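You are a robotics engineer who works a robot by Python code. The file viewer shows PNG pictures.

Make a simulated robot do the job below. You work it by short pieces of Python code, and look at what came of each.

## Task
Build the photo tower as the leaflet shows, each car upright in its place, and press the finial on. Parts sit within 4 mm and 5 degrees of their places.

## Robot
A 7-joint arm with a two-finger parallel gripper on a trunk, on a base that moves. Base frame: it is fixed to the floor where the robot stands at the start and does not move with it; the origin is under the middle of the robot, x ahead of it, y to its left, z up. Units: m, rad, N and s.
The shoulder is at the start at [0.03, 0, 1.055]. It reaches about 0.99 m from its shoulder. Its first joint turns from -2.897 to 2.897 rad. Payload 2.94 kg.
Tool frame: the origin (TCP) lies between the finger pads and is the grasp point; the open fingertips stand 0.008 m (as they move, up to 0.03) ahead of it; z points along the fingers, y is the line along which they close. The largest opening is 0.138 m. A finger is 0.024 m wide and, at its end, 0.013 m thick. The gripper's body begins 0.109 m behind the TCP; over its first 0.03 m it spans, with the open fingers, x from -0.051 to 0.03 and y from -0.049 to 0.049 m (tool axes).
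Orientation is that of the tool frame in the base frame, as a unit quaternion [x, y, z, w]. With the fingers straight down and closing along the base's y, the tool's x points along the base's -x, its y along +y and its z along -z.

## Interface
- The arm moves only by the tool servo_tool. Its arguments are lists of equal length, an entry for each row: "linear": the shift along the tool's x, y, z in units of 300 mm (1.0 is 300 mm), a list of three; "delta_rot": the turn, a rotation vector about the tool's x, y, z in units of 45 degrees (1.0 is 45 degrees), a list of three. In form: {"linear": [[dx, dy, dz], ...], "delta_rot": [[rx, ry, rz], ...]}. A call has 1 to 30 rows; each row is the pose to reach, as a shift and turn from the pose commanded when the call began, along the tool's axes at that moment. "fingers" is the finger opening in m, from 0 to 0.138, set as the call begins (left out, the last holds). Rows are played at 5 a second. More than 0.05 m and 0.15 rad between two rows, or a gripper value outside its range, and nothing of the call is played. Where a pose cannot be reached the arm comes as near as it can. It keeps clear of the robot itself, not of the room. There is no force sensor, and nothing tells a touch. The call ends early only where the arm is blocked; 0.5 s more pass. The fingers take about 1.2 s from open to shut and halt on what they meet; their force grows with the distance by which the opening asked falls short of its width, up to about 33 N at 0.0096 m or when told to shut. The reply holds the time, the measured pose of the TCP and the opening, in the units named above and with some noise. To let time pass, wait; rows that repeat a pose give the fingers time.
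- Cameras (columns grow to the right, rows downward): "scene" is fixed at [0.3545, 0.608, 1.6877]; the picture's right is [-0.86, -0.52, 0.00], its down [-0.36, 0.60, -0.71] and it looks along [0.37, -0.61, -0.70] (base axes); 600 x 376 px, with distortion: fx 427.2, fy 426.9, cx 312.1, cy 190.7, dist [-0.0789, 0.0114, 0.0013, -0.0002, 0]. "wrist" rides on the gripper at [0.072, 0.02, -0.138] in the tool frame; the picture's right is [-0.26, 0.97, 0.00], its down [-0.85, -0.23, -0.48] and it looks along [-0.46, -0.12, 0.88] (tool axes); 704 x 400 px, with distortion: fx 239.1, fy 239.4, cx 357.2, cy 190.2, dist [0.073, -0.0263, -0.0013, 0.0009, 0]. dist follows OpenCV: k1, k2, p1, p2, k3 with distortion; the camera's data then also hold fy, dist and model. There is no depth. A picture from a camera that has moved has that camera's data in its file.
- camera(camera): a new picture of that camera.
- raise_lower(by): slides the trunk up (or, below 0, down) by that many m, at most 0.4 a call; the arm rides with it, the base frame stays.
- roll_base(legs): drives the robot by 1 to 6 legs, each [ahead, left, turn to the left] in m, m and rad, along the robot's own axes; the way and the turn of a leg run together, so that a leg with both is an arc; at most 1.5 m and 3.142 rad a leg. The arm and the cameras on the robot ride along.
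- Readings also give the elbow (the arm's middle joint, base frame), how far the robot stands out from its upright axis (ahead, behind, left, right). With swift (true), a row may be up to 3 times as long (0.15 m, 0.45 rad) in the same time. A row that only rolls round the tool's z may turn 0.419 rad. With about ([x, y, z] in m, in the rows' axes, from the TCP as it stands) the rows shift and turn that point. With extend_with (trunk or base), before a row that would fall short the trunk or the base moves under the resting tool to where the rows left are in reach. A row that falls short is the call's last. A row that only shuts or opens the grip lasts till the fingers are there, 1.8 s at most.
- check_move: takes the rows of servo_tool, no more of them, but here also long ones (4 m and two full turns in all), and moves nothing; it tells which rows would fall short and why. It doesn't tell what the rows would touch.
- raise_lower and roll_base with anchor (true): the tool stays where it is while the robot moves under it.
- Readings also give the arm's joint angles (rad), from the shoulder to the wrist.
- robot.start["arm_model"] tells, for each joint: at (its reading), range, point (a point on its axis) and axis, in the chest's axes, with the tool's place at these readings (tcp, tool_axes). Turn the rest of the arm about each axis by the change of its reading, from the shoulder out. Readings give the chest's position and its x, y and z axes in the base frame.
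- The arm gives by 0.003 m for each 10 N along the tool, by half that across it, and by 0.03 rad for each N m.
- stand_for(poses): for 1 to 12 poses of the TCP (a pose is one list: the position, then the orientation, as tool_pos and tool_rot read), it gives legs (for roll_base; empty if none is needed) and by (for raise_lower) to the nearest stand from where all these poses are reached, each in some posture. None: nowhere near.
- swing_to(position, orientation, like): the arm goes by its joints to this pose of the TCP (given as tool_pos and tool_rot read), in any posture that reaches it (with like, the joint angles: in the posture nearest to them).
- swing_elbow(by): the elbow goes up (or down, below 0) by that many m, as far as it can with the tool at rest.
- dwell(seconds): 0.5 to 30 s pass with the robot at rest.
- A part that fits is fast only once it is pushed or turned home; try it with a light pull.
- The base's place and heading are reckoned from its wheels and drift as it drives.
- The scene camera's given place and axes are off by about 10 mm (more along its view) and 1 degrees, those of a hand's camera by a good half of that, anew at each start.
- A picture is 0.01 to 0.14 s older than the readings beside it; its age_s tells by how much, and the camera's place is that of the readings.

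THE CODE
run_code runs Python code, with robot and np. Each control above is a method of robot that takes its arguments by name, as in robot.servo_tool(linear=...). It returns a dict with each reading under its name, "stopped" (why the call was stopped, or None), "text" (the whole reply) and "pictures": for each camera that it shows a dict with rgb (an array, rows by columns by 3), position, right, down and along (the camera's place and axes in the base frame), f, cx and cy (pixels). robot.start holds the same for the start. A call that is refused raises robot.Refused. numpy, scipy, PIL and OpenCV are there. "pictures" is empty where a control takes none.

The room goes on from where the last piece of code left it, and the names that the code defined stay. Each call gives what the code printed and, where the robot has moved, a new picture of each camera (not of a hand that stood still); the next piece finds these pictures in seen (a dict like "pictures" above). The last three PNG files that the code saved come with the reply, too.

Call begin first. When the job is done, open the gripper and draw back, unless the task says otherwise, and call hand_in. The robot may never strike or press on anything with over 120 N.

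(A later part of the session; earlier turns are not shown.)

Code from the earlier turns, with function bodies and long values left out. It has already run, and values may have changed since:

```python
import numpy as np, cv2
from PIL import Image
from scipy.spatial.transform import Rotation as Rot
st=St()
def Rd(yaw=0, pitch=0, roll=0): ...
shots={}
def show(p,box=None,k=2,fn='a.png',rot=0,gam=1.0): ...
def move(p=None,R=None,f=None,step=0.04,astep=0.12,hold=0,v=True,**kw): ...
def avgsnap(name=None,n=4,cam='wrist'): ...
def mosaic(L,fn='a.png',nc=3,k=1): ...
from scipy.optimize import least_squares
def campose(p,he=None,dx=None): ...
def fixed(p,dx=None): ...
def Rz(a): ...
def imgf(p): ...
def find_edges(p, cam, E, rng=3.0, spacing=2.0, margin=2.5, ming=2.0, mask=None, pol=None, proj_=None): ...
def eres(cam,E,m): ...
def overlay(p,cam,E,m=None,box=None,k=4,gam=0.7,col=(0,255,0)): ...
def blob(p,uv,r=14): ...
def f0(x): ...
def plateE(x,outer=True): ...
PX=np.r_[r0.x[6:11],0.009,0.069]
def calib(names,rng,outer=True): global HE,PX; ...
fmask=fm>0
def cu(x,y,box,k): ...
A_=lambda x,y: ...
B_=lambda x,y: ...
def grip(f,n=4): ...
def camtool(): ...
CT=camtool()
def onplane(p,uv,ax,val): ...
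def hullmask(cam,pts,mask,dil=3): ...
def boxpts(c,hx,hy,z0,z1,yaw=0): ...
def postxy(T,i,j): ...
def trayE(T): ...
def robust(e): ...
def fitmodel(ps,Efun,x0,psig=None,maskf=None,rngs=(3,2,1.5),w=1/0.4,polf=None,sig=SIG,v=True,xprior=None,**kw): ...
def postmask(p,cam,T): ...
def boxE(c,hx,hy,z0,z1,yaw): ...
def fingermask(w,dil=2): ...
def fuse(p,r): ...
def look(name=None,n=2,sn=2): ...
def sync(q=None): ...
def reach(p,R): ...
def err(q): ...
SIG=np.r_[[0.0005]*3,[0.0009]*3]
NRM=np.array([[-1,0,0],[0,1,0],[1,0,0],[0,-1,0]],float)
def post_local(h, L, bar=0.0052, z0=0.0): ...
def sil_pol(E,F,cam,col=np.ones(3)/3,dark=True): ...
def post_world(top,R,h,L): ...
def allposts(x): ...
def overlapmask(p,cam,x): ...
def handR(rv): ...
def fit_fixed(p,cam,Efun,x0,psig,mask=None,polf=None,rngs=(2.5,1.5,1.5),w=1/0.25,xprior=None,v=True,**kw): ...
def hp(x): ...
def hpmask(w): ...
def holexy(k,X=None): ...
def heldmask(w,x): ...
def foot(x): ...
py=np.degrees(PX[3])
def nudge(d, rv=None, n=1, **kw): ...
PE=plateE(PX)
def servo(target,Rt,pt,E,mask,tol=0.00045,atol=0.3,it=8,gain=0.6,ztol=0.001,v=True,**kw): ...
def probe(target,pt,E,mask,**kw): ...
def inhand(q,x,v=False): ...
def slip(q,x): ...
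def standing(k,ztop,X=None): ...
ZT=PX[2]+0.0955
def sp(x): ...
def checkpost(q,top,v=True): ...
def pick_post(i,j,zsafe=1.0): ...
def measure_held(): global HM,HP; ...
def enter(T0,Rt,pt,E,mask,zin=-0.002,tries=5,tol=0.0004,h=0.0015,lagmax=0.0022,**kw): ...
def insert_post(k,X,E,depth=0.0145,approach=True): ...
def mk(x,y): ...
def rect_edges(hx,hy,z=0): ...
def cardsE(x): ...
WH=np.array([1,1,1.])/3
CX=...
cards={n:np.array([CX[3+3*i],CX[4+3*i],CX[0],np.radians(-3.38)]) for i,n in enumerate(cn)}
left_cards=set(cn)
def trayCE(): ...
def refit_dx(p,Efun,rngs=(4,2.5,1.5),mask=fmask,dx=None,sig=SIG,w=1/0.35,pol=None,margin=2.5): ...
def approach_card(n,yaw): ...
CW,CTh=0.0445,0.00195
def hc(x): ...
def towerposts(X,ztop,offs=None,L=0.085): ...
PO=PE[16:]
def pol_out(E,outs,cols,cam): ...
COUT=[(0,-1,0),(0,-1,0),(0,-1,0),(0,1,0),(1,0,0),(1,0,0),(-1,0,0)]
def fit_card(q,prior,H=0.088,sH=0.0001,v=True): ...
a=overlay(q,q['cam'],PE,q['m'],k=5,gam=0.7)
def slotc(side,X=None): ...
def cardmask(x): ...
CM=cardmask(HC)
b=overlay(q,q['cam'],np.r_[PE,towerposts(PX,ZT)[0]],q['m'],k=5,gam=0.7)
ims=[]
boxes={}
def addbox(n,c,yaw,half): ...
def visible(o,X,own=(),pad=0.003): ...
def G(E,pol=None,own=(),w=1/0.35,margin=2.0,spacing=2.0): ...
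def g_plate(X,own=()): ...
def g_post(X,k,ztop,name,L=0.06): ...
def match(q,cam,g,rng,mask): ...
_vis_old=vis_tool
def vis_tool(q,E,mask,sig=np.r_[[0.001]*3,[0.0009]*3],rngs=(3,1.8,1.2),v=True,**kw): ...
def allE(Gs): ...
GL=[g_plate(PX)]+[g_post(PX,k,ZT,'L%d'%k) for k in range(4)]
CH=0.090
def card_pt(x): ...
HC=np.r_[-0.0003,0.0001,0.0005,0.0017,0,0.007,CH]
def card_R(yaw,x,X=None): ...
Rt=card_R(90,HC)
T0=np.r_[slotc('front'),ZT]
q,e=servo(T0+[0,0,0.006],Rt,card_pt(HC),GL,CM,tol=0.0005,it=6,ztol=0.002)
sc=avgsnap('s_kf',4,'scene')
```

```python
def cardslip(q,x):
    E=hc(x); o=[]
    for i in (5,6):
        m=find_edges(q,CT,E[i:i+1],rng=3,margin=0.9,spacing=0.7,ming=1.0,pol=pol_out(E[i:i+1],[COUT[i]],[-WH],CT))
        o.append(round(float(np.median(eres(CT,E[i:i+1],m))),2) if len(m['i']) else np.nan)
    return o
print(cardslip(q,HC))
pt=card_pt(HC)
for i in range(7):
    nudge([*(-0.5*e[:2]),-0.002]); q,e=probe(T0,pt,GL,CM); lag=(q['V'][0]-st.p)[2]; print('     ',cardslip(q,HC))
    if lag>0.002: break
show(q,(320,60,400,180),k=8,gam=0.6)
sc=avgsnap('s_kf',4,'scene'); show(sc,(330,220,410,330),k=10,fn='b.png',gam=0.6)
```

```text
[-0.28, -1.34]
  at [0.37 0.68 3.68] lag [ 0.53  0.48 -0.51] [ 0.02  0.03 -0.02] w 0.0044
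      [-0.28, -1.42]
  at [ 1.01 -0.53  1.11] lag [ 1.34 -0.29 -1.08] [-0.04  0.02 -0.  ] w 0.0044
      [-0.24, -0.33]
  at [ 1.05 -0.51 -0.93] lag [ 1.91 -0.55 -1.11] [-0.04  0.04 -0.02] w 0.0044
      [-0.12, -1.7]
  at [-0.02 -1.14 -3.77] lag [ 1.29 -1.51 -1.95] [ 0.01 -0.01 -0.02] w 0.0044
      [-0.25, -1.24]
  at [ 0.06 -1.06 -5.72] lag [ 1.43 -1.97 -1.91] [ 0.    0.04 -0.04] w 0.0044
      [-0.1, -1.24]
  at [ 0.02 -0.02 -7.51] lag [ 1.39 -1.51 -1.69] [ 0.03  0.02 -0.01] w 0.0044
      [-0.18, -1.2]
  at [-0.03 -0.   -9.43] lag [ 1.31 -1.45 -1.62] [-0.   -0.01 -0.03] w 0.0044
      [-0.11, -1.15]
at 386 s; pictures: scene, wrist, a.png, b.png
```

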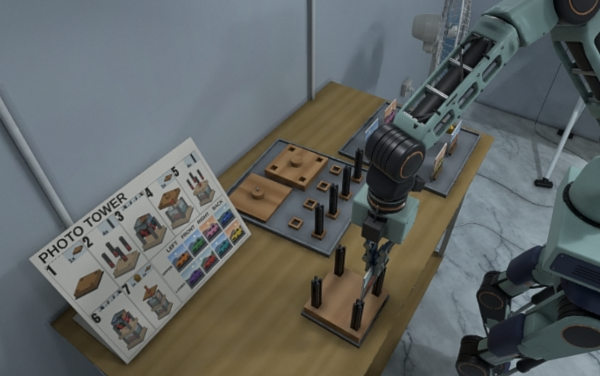

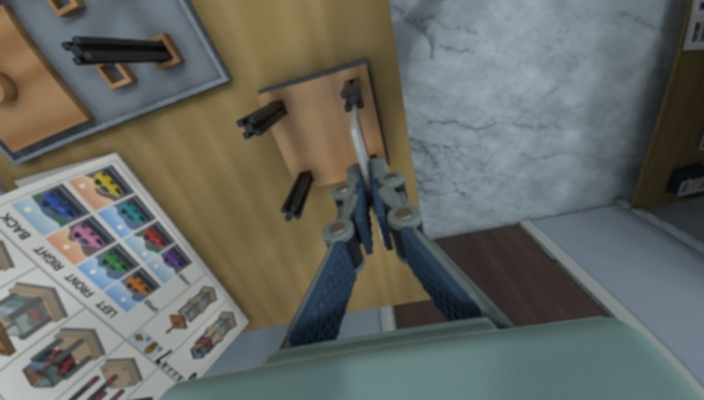

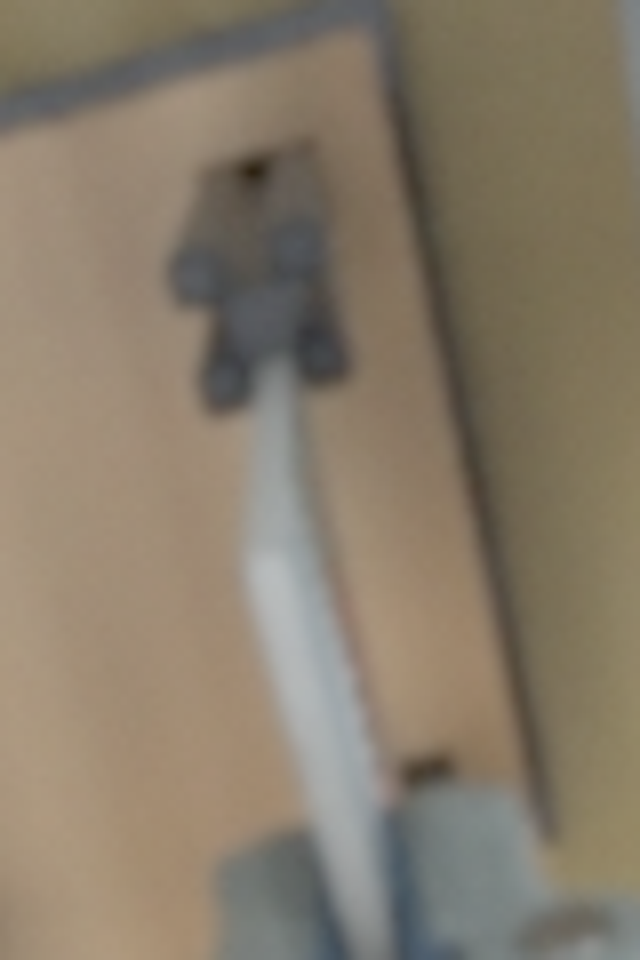

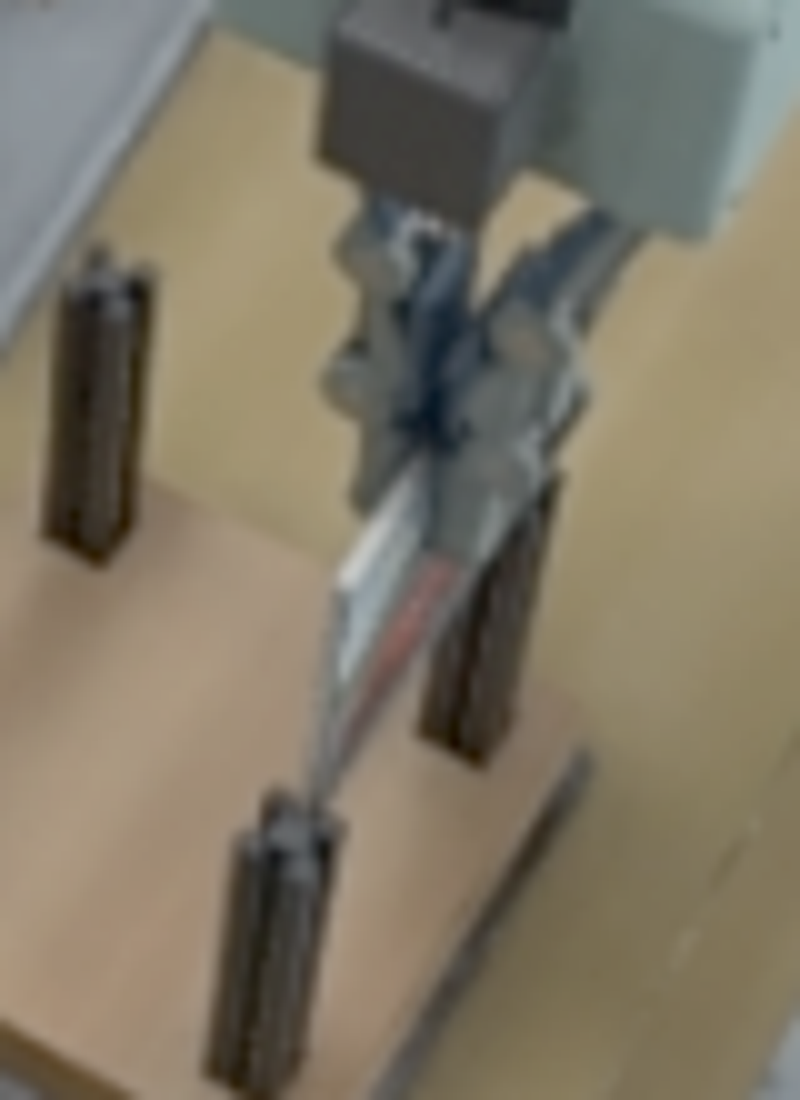

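```python
def slide(T0,pt,E,mask,q,e,zfast,zmax,lagstop=0.002,dz=0.012):
    lag0=(q['V'][0]-st.p)[2]
    for i in range(40):
        d=min(dz,max(0.002,e[2]-zfast))
        nudge([*(-0.5*np.clip(e[:2],-0.001,0.001)),-d],step=0.004); q,e=probe(T0,pt,E,mask); lag=(q['V'][0]-st.p)[2]-lag0
        if lag>lagstop or e[2]<zmax: break
    return q,e,lag
q,e,lag=slide(T0,pt,GL,CM,q,e,-0.086,-0.105); print(cardslip(q,HC))
Image.fromarray(overlay(q,q['cam'],allE(GL),q['m'],k=5,gam=0.6)).save('a.png')
```

```text
at [  0.78  -1.35 -20.43] lag [ 2.08 -2.77 -0.61] [-0.02 -0.03 -0.06] w 0.0044
  at [  0.58  -0.78 -33.66] lag [ 2.31 -2.74 -1.84] [ 0.01 -0.   -0.06] w 0.0044
  at [  1.74   0.48 -45.59] lag [ 3.66 -1.91 -1.78] [ 0.03 -0.06 -0.08] w 0.0044
  at [  0.3   -0.29 -59.1 ] lag [ 2.72 -2.44 -3.29] [ 0.03 -0.06  0.01] w 0.0044
  at [  0.25  -0.32 -69.29] lag [ 2.8  -2.61 -1.48] [ 0.03 -0.07 -0.01] w 0.0044
  at [ -1.09  -1.44 -82.23] lag [ 1.86 -3.61 -2.42] [-0.15  0.1  -0.05] w 0.0044
  at [ -0.91  -0.18 -86.38] lag [ 1.72 -2.79 -2.8 ] [-0.19  0.21 -0.01] w 0.0044
  at [ -0.84  -0.07 -88.34] lag [ 1.41 -2.86 -2.75] [-0.13  0.26 -0.03] w 0.0044
  at [ -0.07   0.33 -90.4 ] lag [ 1.78 -2.47 -2.81] [-0.14  0.28  0.03] w 0.0044
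  at [ -0.69  -0.11 -92.6 ] lag [ 1.04 -2.71 -3.01] [-0.17  0.22 -0.03] w 0.0044
  at [  0.04   0.32 -94.12] lag [ 1.55 -2.36 -2.54] [-0.15  0.3   0.01] w 0.0044
  at [  0.52  -0.54 -96.33] lag [ 1.83 -3.03 -2.74] [-0.17  0.16 -0.06] w 0.0044
  at [ -0.4    0.11 -97.33] lag [ 1.22 -2.76 -1.75] [-0.11  0.19 -0.07] w 0.0044
  at [ -0.44  -0.33 -97.49] lag [ 0.87 -3.28  0.09] [-0.02  0.12 -0.06] w 0.0044
  at [ -0.16  -0.42 -97.47] lag [ 0.99 -3.55  2.11] [-0.01  0.16 -0.03] w 0.0044
[3.09, -0.1]
at 405 s; pictures: scene, wrist, a.png
```

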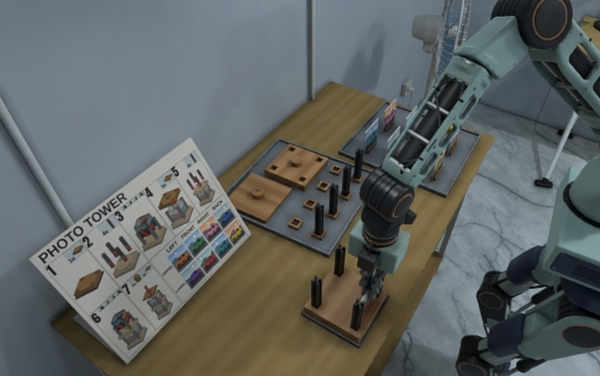

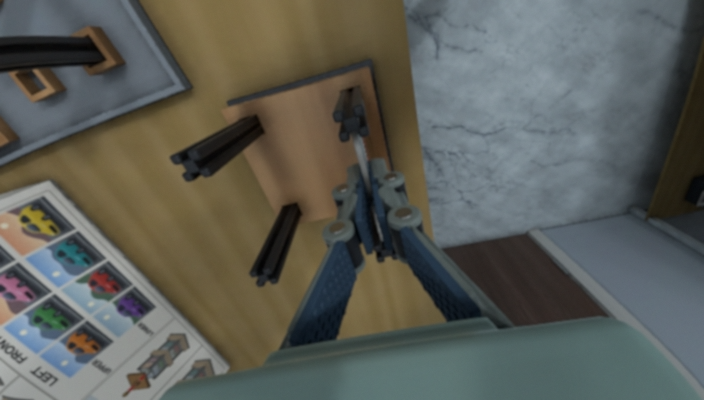

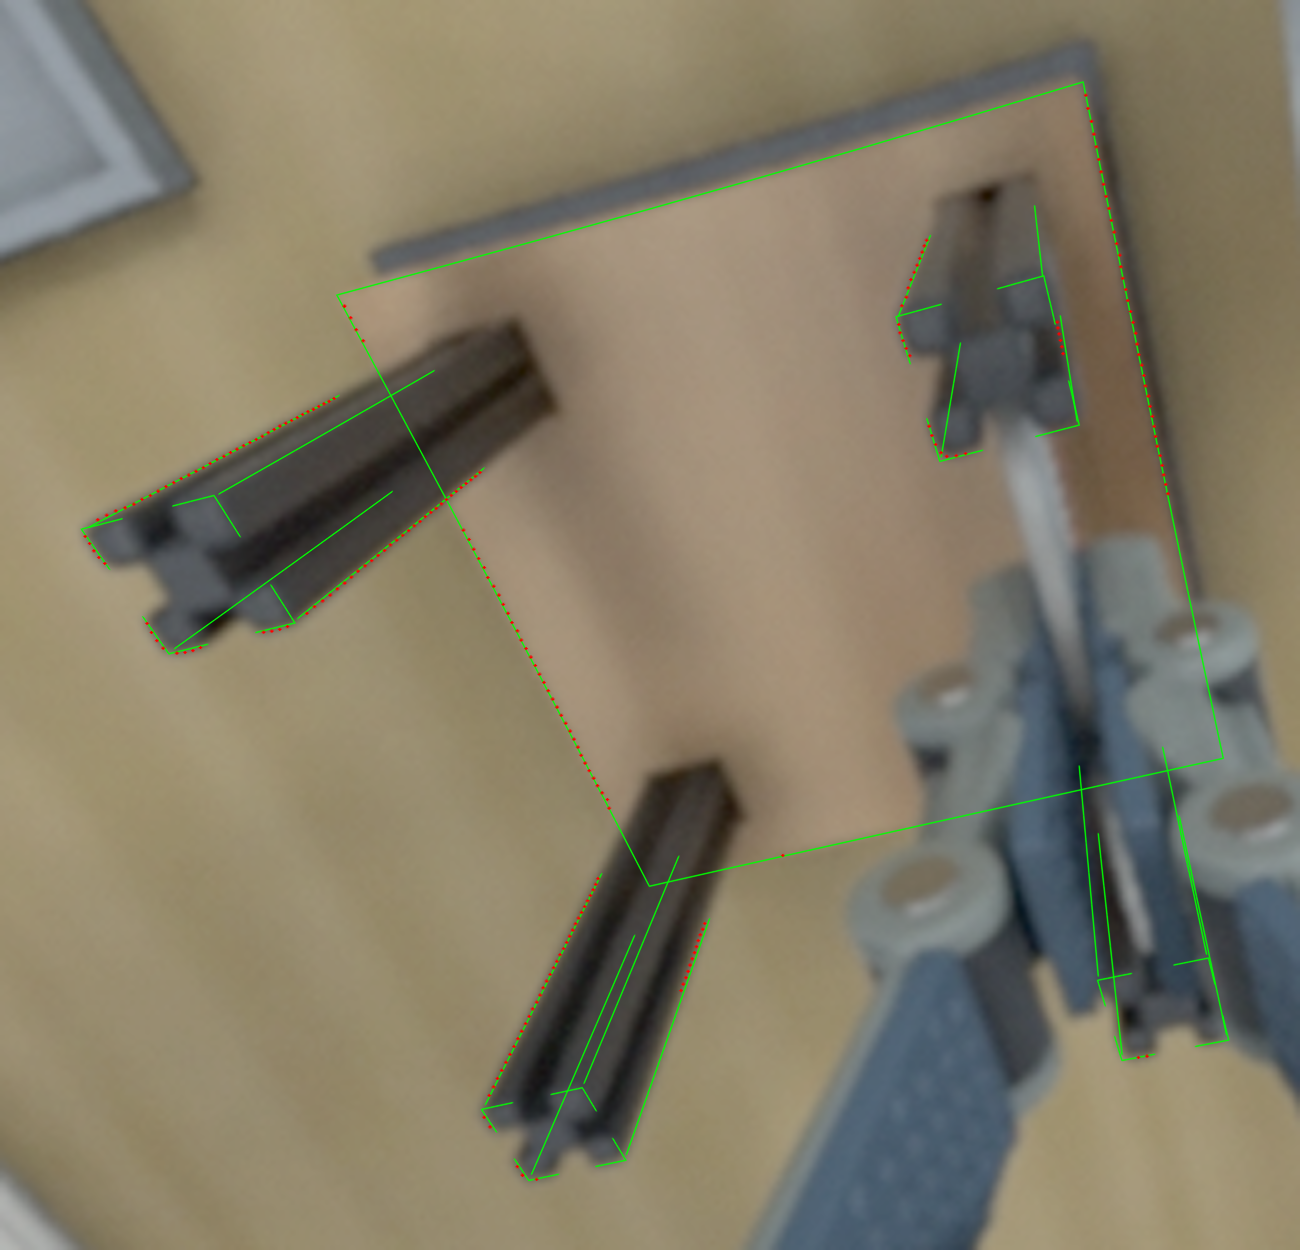

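```python
CH=0.088
def release_card(side,X,lag,name):
    nudge([0,0,max(0,lag-0.001)]); grip(0.025,4); nudge([0,0,0.06],step=0.02)
    addbox(name,[*slotc(side,X),X[2]+CH/2],X[3],[0.003,0.045,CH/2] if side in('front','back') else [0.045,0.003,CH/2])
    q=sync(look(name,2)); return q
q=release_card('front',PX,lag,'red')
def turn_to(yaw,p=None,cur=None):
    # yaw change by the way through 0
    y0=np.degrees((st.R*Rd(0).inv()).as_rotvec()[2]) if cur is None else cur
    p0=st.p.copy(); p=p0 if p is None else np.array(p,float); n=int(np.ceil(abs(yaw-y0)/100)) or 1
    for i in range(1,n+1): move(p0+(p-p0)*i/n,Rd(y0+(yaw-y0)*i/n),v=False)
def take_card(n,yaw,zsafe=1.0,zc=1.045):
    global HC,CM
    c=cards[n]
    if st.p[2]<zsafe: move([*st.p[:2],zsafe],v=False)
    turn_to(yaw+np.degrees(c[3]),[0.56,-0.25,st.p[2]]); move([*c[:2],min(st.p[2],1.0)],v=False)
    q,E=approach_card(n,yaw); shots['kg_'+n]=q
    w=grip(0.0,6); assert 0.002<w<0.006,w
    nudge([0,0,0.018],step=0.005); nudge([0,0,0.10],step=0.03); left_cards.discard(n)
    move([0.56,-0.30,zc],v=False)
def held_card():
    global HC,CM
    q=look(n=3); x,m=fit_card(q,st.cprior,H=0.091,sH=0.003); print(np.bincount(m['i']))
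    Image.fromarray(overlay(q,CT,hc(x),m,box=(335,90,405,260),k=5,gam=0.8)).save('b.png')
    HC=np.r_[0.5*(x[0]+st.cprior[0]),x[1],x[2],x[3],0.3*x[4],0.75*x[5],CH]; CM=cardmask(HC); print('HC',HC*1000)
take_card('yellow',-90)
turn_to(0,[0.54,-0.17,1.045]); held_card(); print(st.last['joint angles'])
```

```text
vis n 655 rms 0.20 dx [-0.7  0.1 -0.3  2.1 -0.9 -0.3]
  it 0 miss [-0.9   0.87  5.46] [ 0.39  0.13 -0.24]
  it 1 miss [ 0.42  0.03 -1.04] [-0.31  0.31 -0.24]
  it 2 miss [ 0.36  0.03 -1.05] [-0.07 -0.14  0.25]
   vis n 559 rms 0.28 dx [-0.9  0.4 -0.8  2.8  0.5 -0.2]
  it 0 miss [-0.04  1.3  -1.17] [-0.03  0.02 -0.23]
  it 1 miss [-0.4  -0.16 -0.11] [-0.01 -0.01 -0.22]
prior [ 0.1867  0.3    -0.1079  0.      0.1823  0.    ]
x [-0.1   0.07  1.07  2.14 -1.68  5.86 94.13] sd [0.1  0.03 0.23 1.2  2.25 0.71 1.72] n 163 rms 0.40
[60 27 36 24  4  7  5]
HC [ 0.0449  0.0677  1.0692  2.1368 -0.505   4.3959 88.    ]
[0.164, 0.304, 0.318, 2.0, -0.129, 0.859, 0.234]
at 434 s; pictures: scene, wrist, b.png
```

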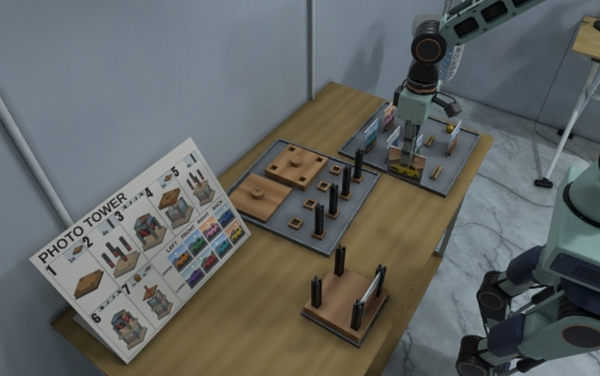

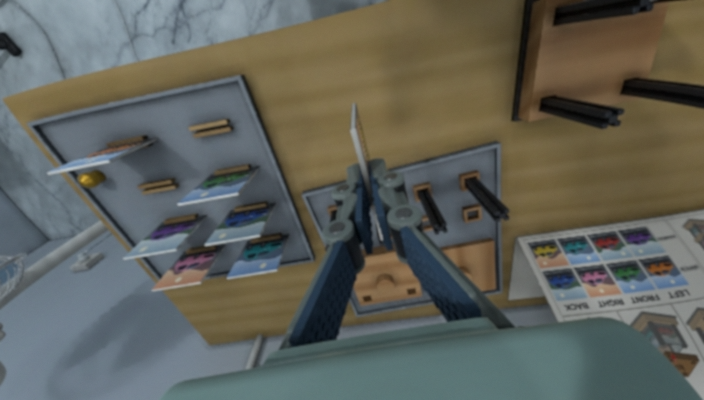

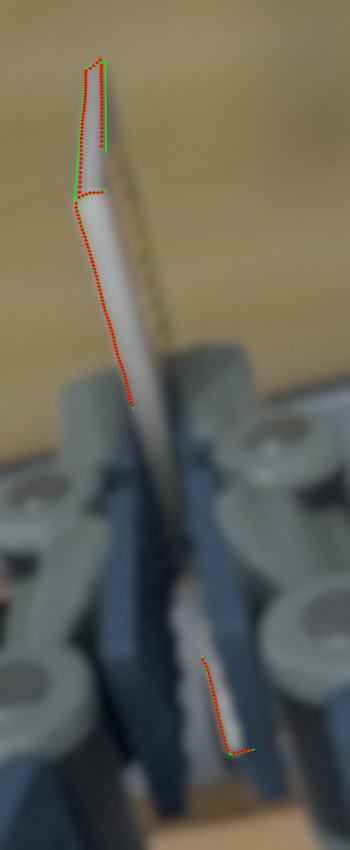

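```python
def place_card(name,side,yaw,X,Gs):
    zt=X[2]+0.0955; T0=np.r_[slotc(side,X),zt]; pt=card_pt(HC); Rt=card_R(yaw,HC,X)
    zc=zt+CH+0.027
    if st.p[2]<zc-0.003: move([*st.p[:2],zc],v=False)
    turn_to(yaw+np.degrees(X[3]),[*T0[:2],max(zc,st.p[2])]); sync()
    move(T0+[0,0,0.015]-Rt.apply(pt),Rt,v=False)
    q,e=servo(T0+[0,0,0.005],Rt,pt,Gs,CM,tol=0.0005,it=8,ztol=0.002)
    Image.fromarray(overlay(q,q['cam'],allE(Gs),q['m'],k=4,gam=0.6)).save('a.png')
    s0=cardslip(q,HC)[0]
    for i in range(6):
        nudge([*(-0.5*e[:2]),-0.002]); q,e=probe(T0,pt,Gs,CM); lag=(q['V'][0]-st.p)[2]; s1=cardslip(q,HC)[0]
        assert lag<0.0025 and not abs(s1-s0)>0.8,('resistance',lag,s0,s1)
        if e[2]<-0.005: break
    q,e,lag=slide(T0,pt,Gs,CM,q,e,-0.091,-0.102,dz=0.015)
    assert abs(e[2]+0.0955)<0.002,('not down',e)
    return release_card(side,X,lag,name)
q=place_card('yellow','back',90,PX,GL)
```

```text
vis [(38, 0.28), (33, 0.45), (23, 0.28), (0, 0), (11, 0.43)] dx [ 0.2  0.2 -1.   1.5  0.5 -0.5]
  it 0 miss [-0.38  0.59  8.32] [-0.04  0.27  0.19]
  it 1 miss [-0.04  0.59  0.28] [0.   0.17 0.15]
  it 2 miss [0.98 0.36 0.71] [-0.03  0.26  0.26]
  it 3 miss [ 0.41  0.11 -0.27] [0.04 0.26 0.18]
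  at [ 0.99 -0.69  2.19] lag [ 0.77 -0.66 -0.54] [-0.05 -0.01  0.01] w 0.004
  at [ 0.27  0.69 -0.03] lag [ 0.53  0.45 -0.76] [-0.1  -0.02  0.01] w 0.004
  at [ 0.33  0.67 -1.49] lag [ 0.71  0.76 -0.22] [-0.09 -0.03 -0.  ] w 0.004
  at [-0.25  0.68 -4.3 ] lag [ 0.34  1.11 -1.03] [-0.1  -0.    0.07] w 0.004
  at [-0.52 -0.72 -6.64] lag [-0.12  0.11 -1.37] [-0.13 -0.04  0.07] w 0.004
  at [ -0.21   0.57 -20.99] lag [-0.11  0.99 -0.72] [-0.1  -0.07  0.03] w 0.004
  at [ -0.21  -0.67 -36.58] lag [-0.2  -0.09 -1.31] [-0.02 -0.05  0.06] w 0.004
  at [ -0.4   -0.43 -50.13] lag [-0.42 -0.25  0.14] [ 0.03 -0.01  0.05] w 0.004
  at [  0.4    0.33 -65.49] lag [ 0.05  0.31 -0.22] [ 0.01 -0.09  0.07] w 0.004
  at [  0.36   0.07 -81.32] lag [ 0.23  0.5  -1.05] [-0.17 -0.08  0.03] w 0.004
  at [ -0.38  -0.26 -91.73] lag [-0.35  0.05 -1.79] [-0.07 -0.09 -0.05] w 0.004
  at [  0.14  -0.29 -93.03] lag [-0.12 -0.32 -1.09] [ 0.07 -0.15  0.01] w 0.004
  at [ -0.27  -0.34 -94.76] lag [-0.37 -0.42 -0.81] [ 0.01 -0.1  -0.03] w 0.004
  at [ -0.13  -0.35 -96.02] lag [-0.4  -0.63 -0.07] [ 0.02 -0.12 -0.02] w 0.004
  at [  0.04  -0.32 -96.08] lag [-0.35 -0.81  1.86] [ 0.05 -0.16 -0.02] w 0.004
at 464 s; pictures: scene, wrist, a.png
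```

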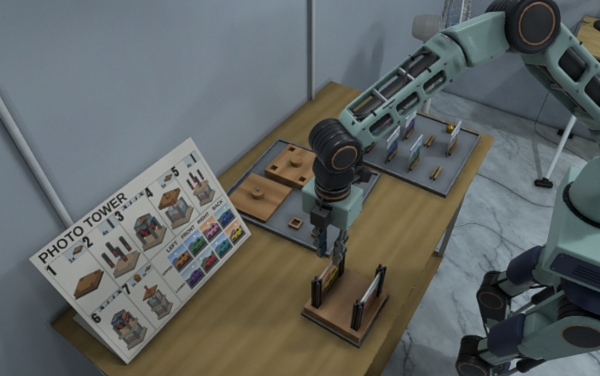

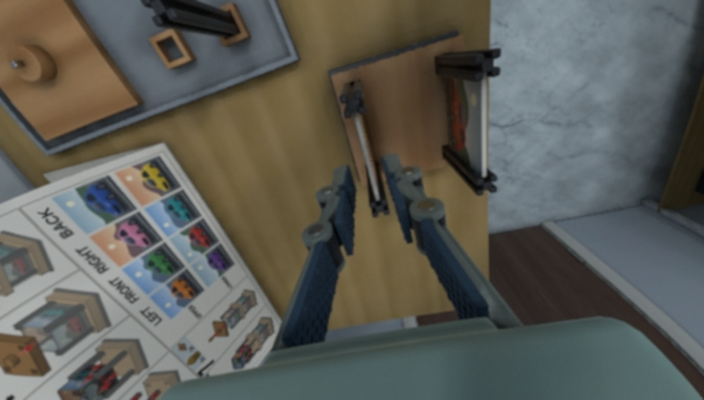

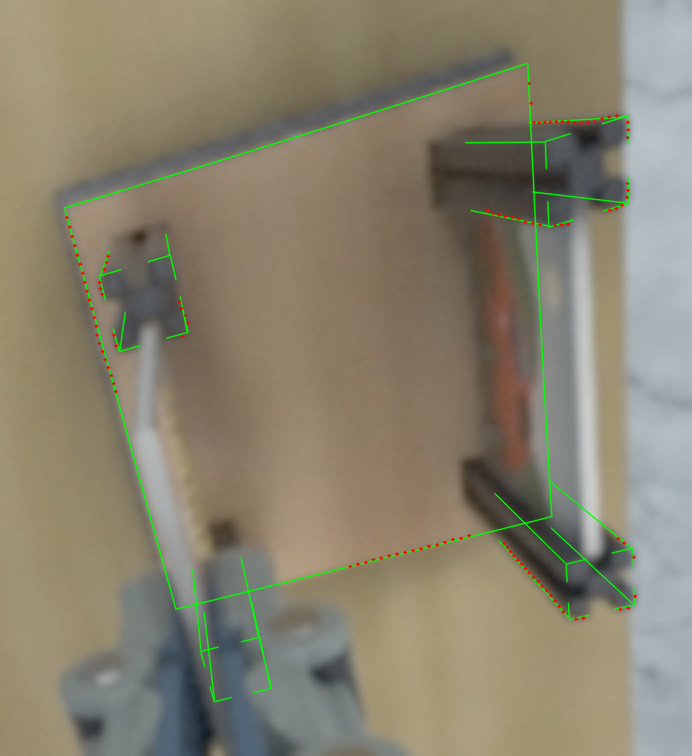

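```python
take_card('purple',90)
turn_to(0,[0.54,-0.17,1.045]); held_card()
q=place_card('purple','left',0,PX,GL)
```

```text
vis n 302 rms 0.22 dx [-1.4 -0.1 -0.5 -0.7  0.7  0.7]
  it 0 miss [-0.37 -2.2   4.88] [0.05 0.11 0.36]
  it 1 miss [ 0.2  -0.28 -0.63] [ 0.05  0.09 -0.15]
   vis n 368 rms 0.29 dx [-0.8 -0.  -0.6 -1.5  0.4  2.3]
  it 0 miss [-1.44  1.49 -0.88] [ 0.02  0.04 -0.12]
  it 1 miss [-0.37 -0.15  0.18] [-0.    0.03 -0.11]
prior [-0.1766  0.3     0.1773  0.     -0.0764  0.    ]
x [ 0.02  0.1   0.02  2.92 -6.36  5.43 88.87] sd [0.1  0.03 0.22 1.06 2.24 0.67 1.6 ] n 161 rms 0.17
[61 28 34 22  4  7  5]
HC [-0.0787  0.0975  0.0196  2.9171 -1.9093  4.0702 88.    ]
   vis [(66, 0.27), (25, 0.24), (10, 0.49), (0, 0), (20, 0.16)] dx [ 0.3 -0.2 -1.4 -0.4 -0.  -0.4]
  it 0 miss [-0.11  0.66  8.53] [ 0.03 -0.15 -0.03]
  it 1 miss [ 0.4  -0.39  0.42] [ 0.09 -0.19 -0.06]
  at [-0.03 -0.4   2.62] lag [-0.06 -0.13 -0.8 ] [-0.04  0.11  0.01] w 0.004
  at [-0.17 -0.46  1.59] lag [-0.39 -0.48  0.17] [ 0.01 -0.    0.03] w 0.004
  at [-0.16 -0.4  -1.48] lag [-0.42 -0.64 -0.89] [0.   0.03 0.02] w 0.004
  at [-0.48  0.08 -3.09] lag [-0.82 -0.27 -0.51] [-0.05  0.02 -0.01] w 0.004
  at [ 0.26  0.66 -5.17] lag [-0.23  0.36 -0.59] [-0.06  0.08  0.06] w 0.004
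  at [ -0.13   0.15 -20.16] lag [-0.55  0.14 -0.57] [-0.03  0.04 -0.  ] w 0.004
  at [  0.75   0.19 -34.52] lag [0.22 0.27 0.06] [-0.04  0.01  0.06] w 0.004
  at [ -0.26   0.45 -50.52] lag [-0.43  0.67 -0.94] [-0.08  0.01  0.06] w 0.004
  at [ -0.21   0.5  -64.8 ] lag [-0.4   0.9  -0.21] [-0.04  0.08  0.07] w 0.004
  at [  0.04  -0.38 -79.61] lag [-0.37  0.34 -0.03] [-0.09  0.    0.06] w 0.004
  at [ -0.29   0.08 -91.85] lag [-0.68  0.62 -0.88] [-0.1   0.    0.06] w 0.004
  at [  0.68   0.41 -94.13] lag [ 0.16  1.   -1.16] [-0.1   0.01  0.02] w 0.004
  at [  0.58   0.52 -95.17] lag [ 0.55  1.22 -0.2 ] [-0.05  0.11  0.05] w 0.004
  at [  0.29   0.4  -95.25] lag [0.49 1.15 1.72] [0.09 0.07 0.01] w 0.004
at 512 s; pictures: scene, wrist, b.png, a.png
```

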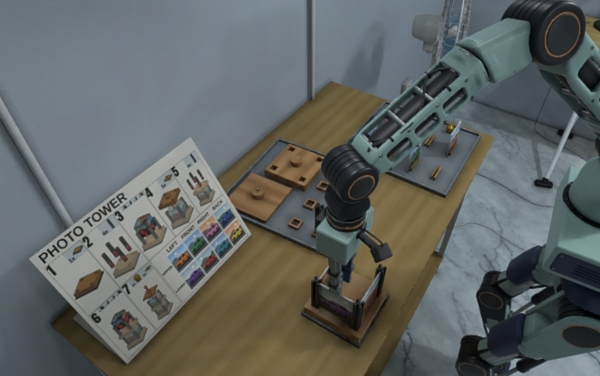

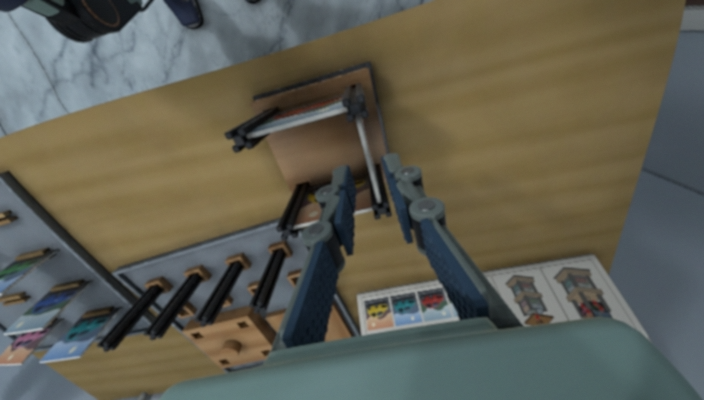

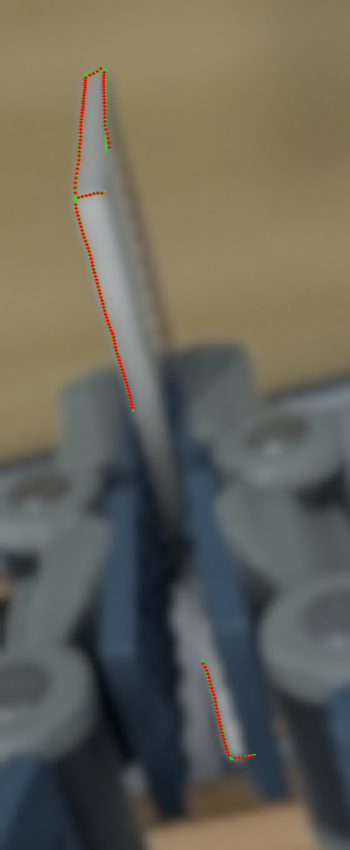

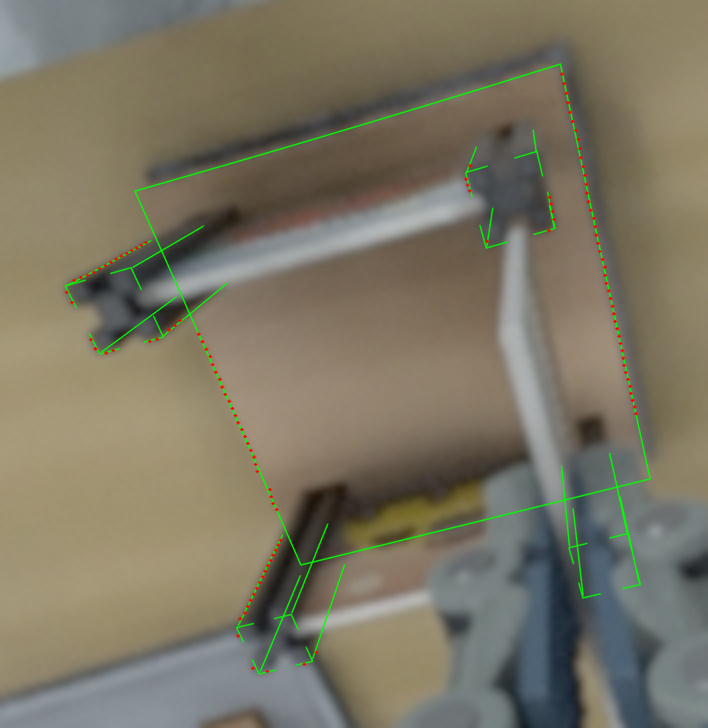

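```python
take_card('teal',-90)
turn_to(0,[0.54,-0.17,1.045]); held_card()
q=place_card('teal','right',0,PX,GL)
```

```text
vis n 364 rms 0.22 dx [-2.1  0.4 -0.4  0.4  0.3  3.1]
  it 0 miss [-2.82 -0.74  4.7 ] [ 0.23 -0.23  0.12]
  it 1 miss [ 0.14 -0.81 -0.84] [ 0.25 -0.24  0.12]
   vis n 394 rms 0.31 dx [-2.8  0.8 -0.3  0.7 -0.1  3.9]
  it 0 miss [-1.14 -1.42 -0.27] [-0.08  0.03  0.06]
  it 1 miss [ 0.31 -0.76 -0.09] [-0.11  0.03  0.07]
  it 2 miss [ 0.25 -0.76 -0.09] [-0.12  0.03  0.07]
  it 3 miss [-0.27  0.13  0.94] [-0.15  0.02  0.1 ]
prior [-0.1122  0.3     0.9438  0.      2.5903  0.    ]
x [-0.19  0.05  1.7   3.18 -1.46  6.07 93.83] sd [0.1  0.03 0.23 1.22 2.27 0.69 1.72] n 162 rms 0.41
[60 27 35 24  4  7  5]
HC [-0.1505  0.0506  1.7006  3.1766 -0.4369  4.551  88.    ]
   vis [(11, 0.5), (9, 0.24), (27, 0.27), (10, 0.25), (0, 0)] dx [-0.   0.1 -0.7  0.8 -0.  -0.4]
  it 0 miss [-0.69 -0.43  7.45] [ 0.09  0.14 -0.17]
  it 1 miss [-0.24 -1.    1.06] [ 0.12  0.13 -0.1 ]
  it 2 miss [ 0.19 -0.86  0.06] [ 0.22  0.08 -0.1 ]
  it 3 miss [ 0.19 -0.83 -0.  ] [ 0.22  0.08 -0.1 ]
  it 4 miss [ 0.2  -0.83 -0.03] [ 0.22  0.08 -0.11]
  it 5 miss [-0.35  0.03  0.21] [ 0.15  0.1  -0.14]
  at [0.12 0.24 2.1 ] lag [ 0.28  0.2  -1.11] [ 0.01 -0.01  0.  ] w 0.0042
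  at [ 0.61 -0.62 -0.  ] lag [ 0.84 -0.48 -1.22] [-0.02 -0.01 -0.04] w 0.0042
  at [ 0.21  0.24 -1.9 ] lag [ 0.71  0.11 -1.12] [-0.05 -0.03  0.02] w 0.0042
  at [ 0.17  0.13 -3.3 ] lag [ 0.8   0.03 -0.52] [ 0.01 -0.01 -0.01] w 0.0042
  at [ 0.24  0.11 -4.38] lag [0.96 0.1  0.41] [-0.   -0.    0.01] w 0.0042
  at [-0.36 -0.01 -7.25] lag [ 0.47  0.1  -0.47] [-0.05 -0.02  0.01] w 0.0042
  at [ -0.29  -0.43 -23.46] lag [ 0.38 -0.28 -1.67] [-0.08 -0.   -0.07] w 0.0042
  at [  0.24   0.1  -37.83] lag [ 0.7  -0.05 -1.05] [-0.02 -0.04 -0.03] w 0.0042
  at [  0.04   1.2  -52.78] lag [ 0.69  1.18 -0.99] [-0.07  0.   -0.01] w 0.0042
  at [ -0.42  -0.28 -67.6 ] lag [ 0.27  0.26 -0.81] [-0.12  0.01  0.02] w 0.0042
  at [ -0.98  -0.36 -82.69] lag [-0.5  -0.22 -0.91] [ 0.05  0.02 -0.02] w 0.0042
  at [ -0.01  -0.91 -91.24] lag [ 0.01 -0.75 -1.14] [-0.08  0.03  0.02] w 0.0042
  at [  0.05  -0.31 -92.84] lag [ 0.06 -0.58 -0.74] [-0.09  0.03 -0.  ] w 0.0042
  at [  0.12  -0.27 -94.92] lag [ 0.08 -0.76 -0.83] [-0.05 -0.01 -0.02] w 0.0042
  at [  0.06   0.24 -96.11] lag [-0.27 -0.27 -0.01] [-0.12 -0.24 -0.02] w 0.0042
  at [ -0.01   0.29 -96.16] lag [-0.33 -0.17  1.94] [-0.08 -0.25 -0.01] w 0.0042
at 567 s; pictures: scene, wrist, b.png, a.png
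```

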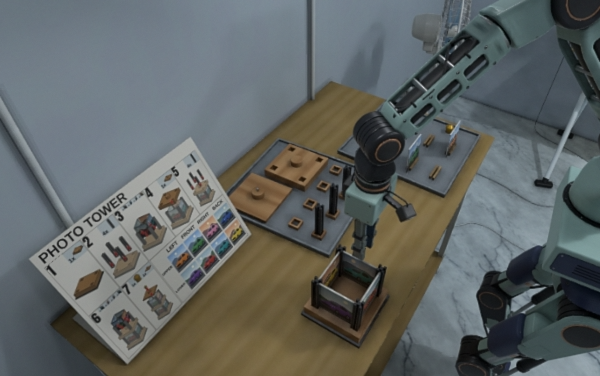

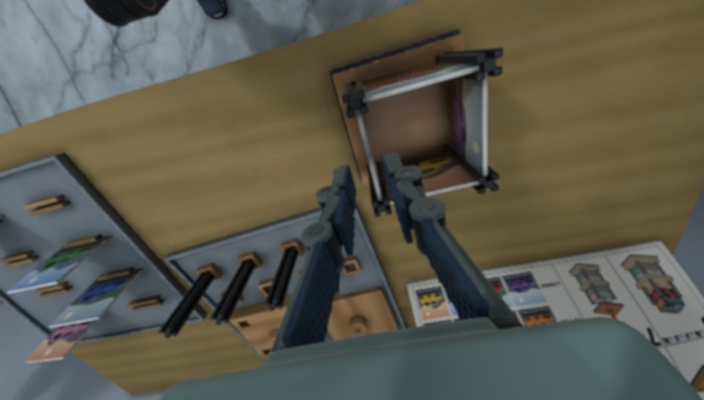

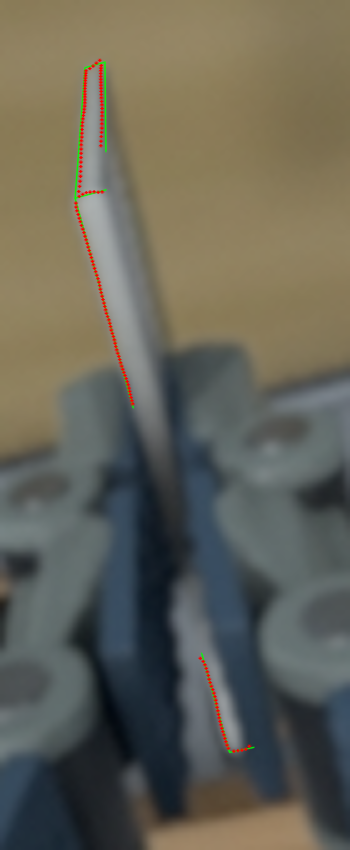

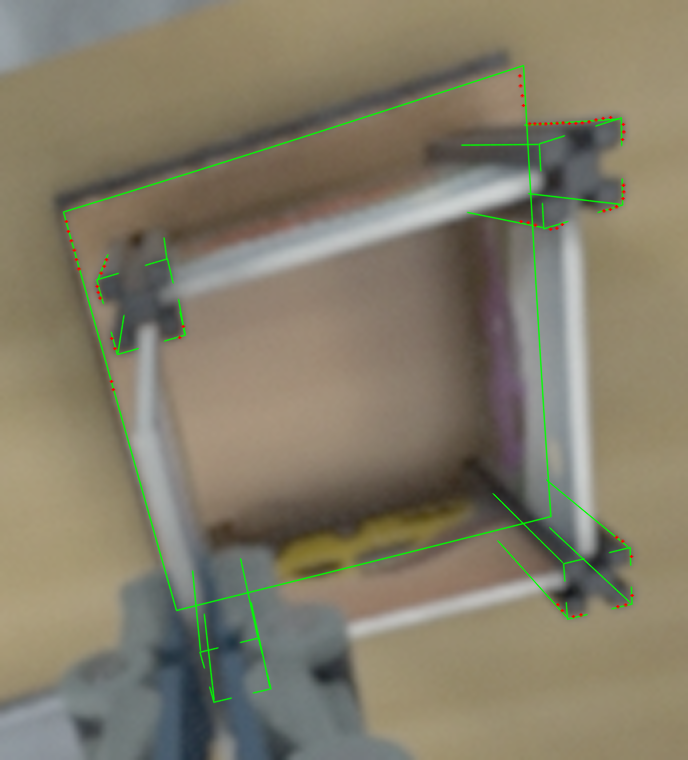

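```python
move([*st.p[:2],1.01],v=False); move([*PX[:2],1.0],Rd(py),f=0.138,v=False); q=look('tw1',3); vis_tool(q,GL,fmask)
a=overlay(q,q['cam'],allE(GL),None,k=5,gam=0.6); Image.fromarray(a).save('c.png')
move([0.70,-0.05,1.03],Rd(0,15),v=False); sync()
for nm,p_,R_ in [('d0',[0.86,-0.12,0.97],Rd(0,22)),('d1',[0.87,-0.205,0.91],Rd(0,17)),('d2',[0.84,-0.27,0.96],Rd(0,17))]:
    print(reach(p_,R_)); move(p_,R_,v=False); look(nm,3)
show(shots['d1'],(200,20,560,260),k=4,gam=0.7,fn='a.png'); show(shots['d0'],(200,0,560,240),k=4,gam=0.7,fn='b.png')
```

```text
vis [(9, 0.3), (23, 0.38), (14, 0.74), (11, 0.28), (9, 0.16)] dx [-0.7 -0.4 -0.2  0.8  0.2  0.5]
0.6439921651649582
0.6678241950688228
0.6403642629046233
at 577 s; pictures: scene, wrist, c.png, a.png, b.png
```

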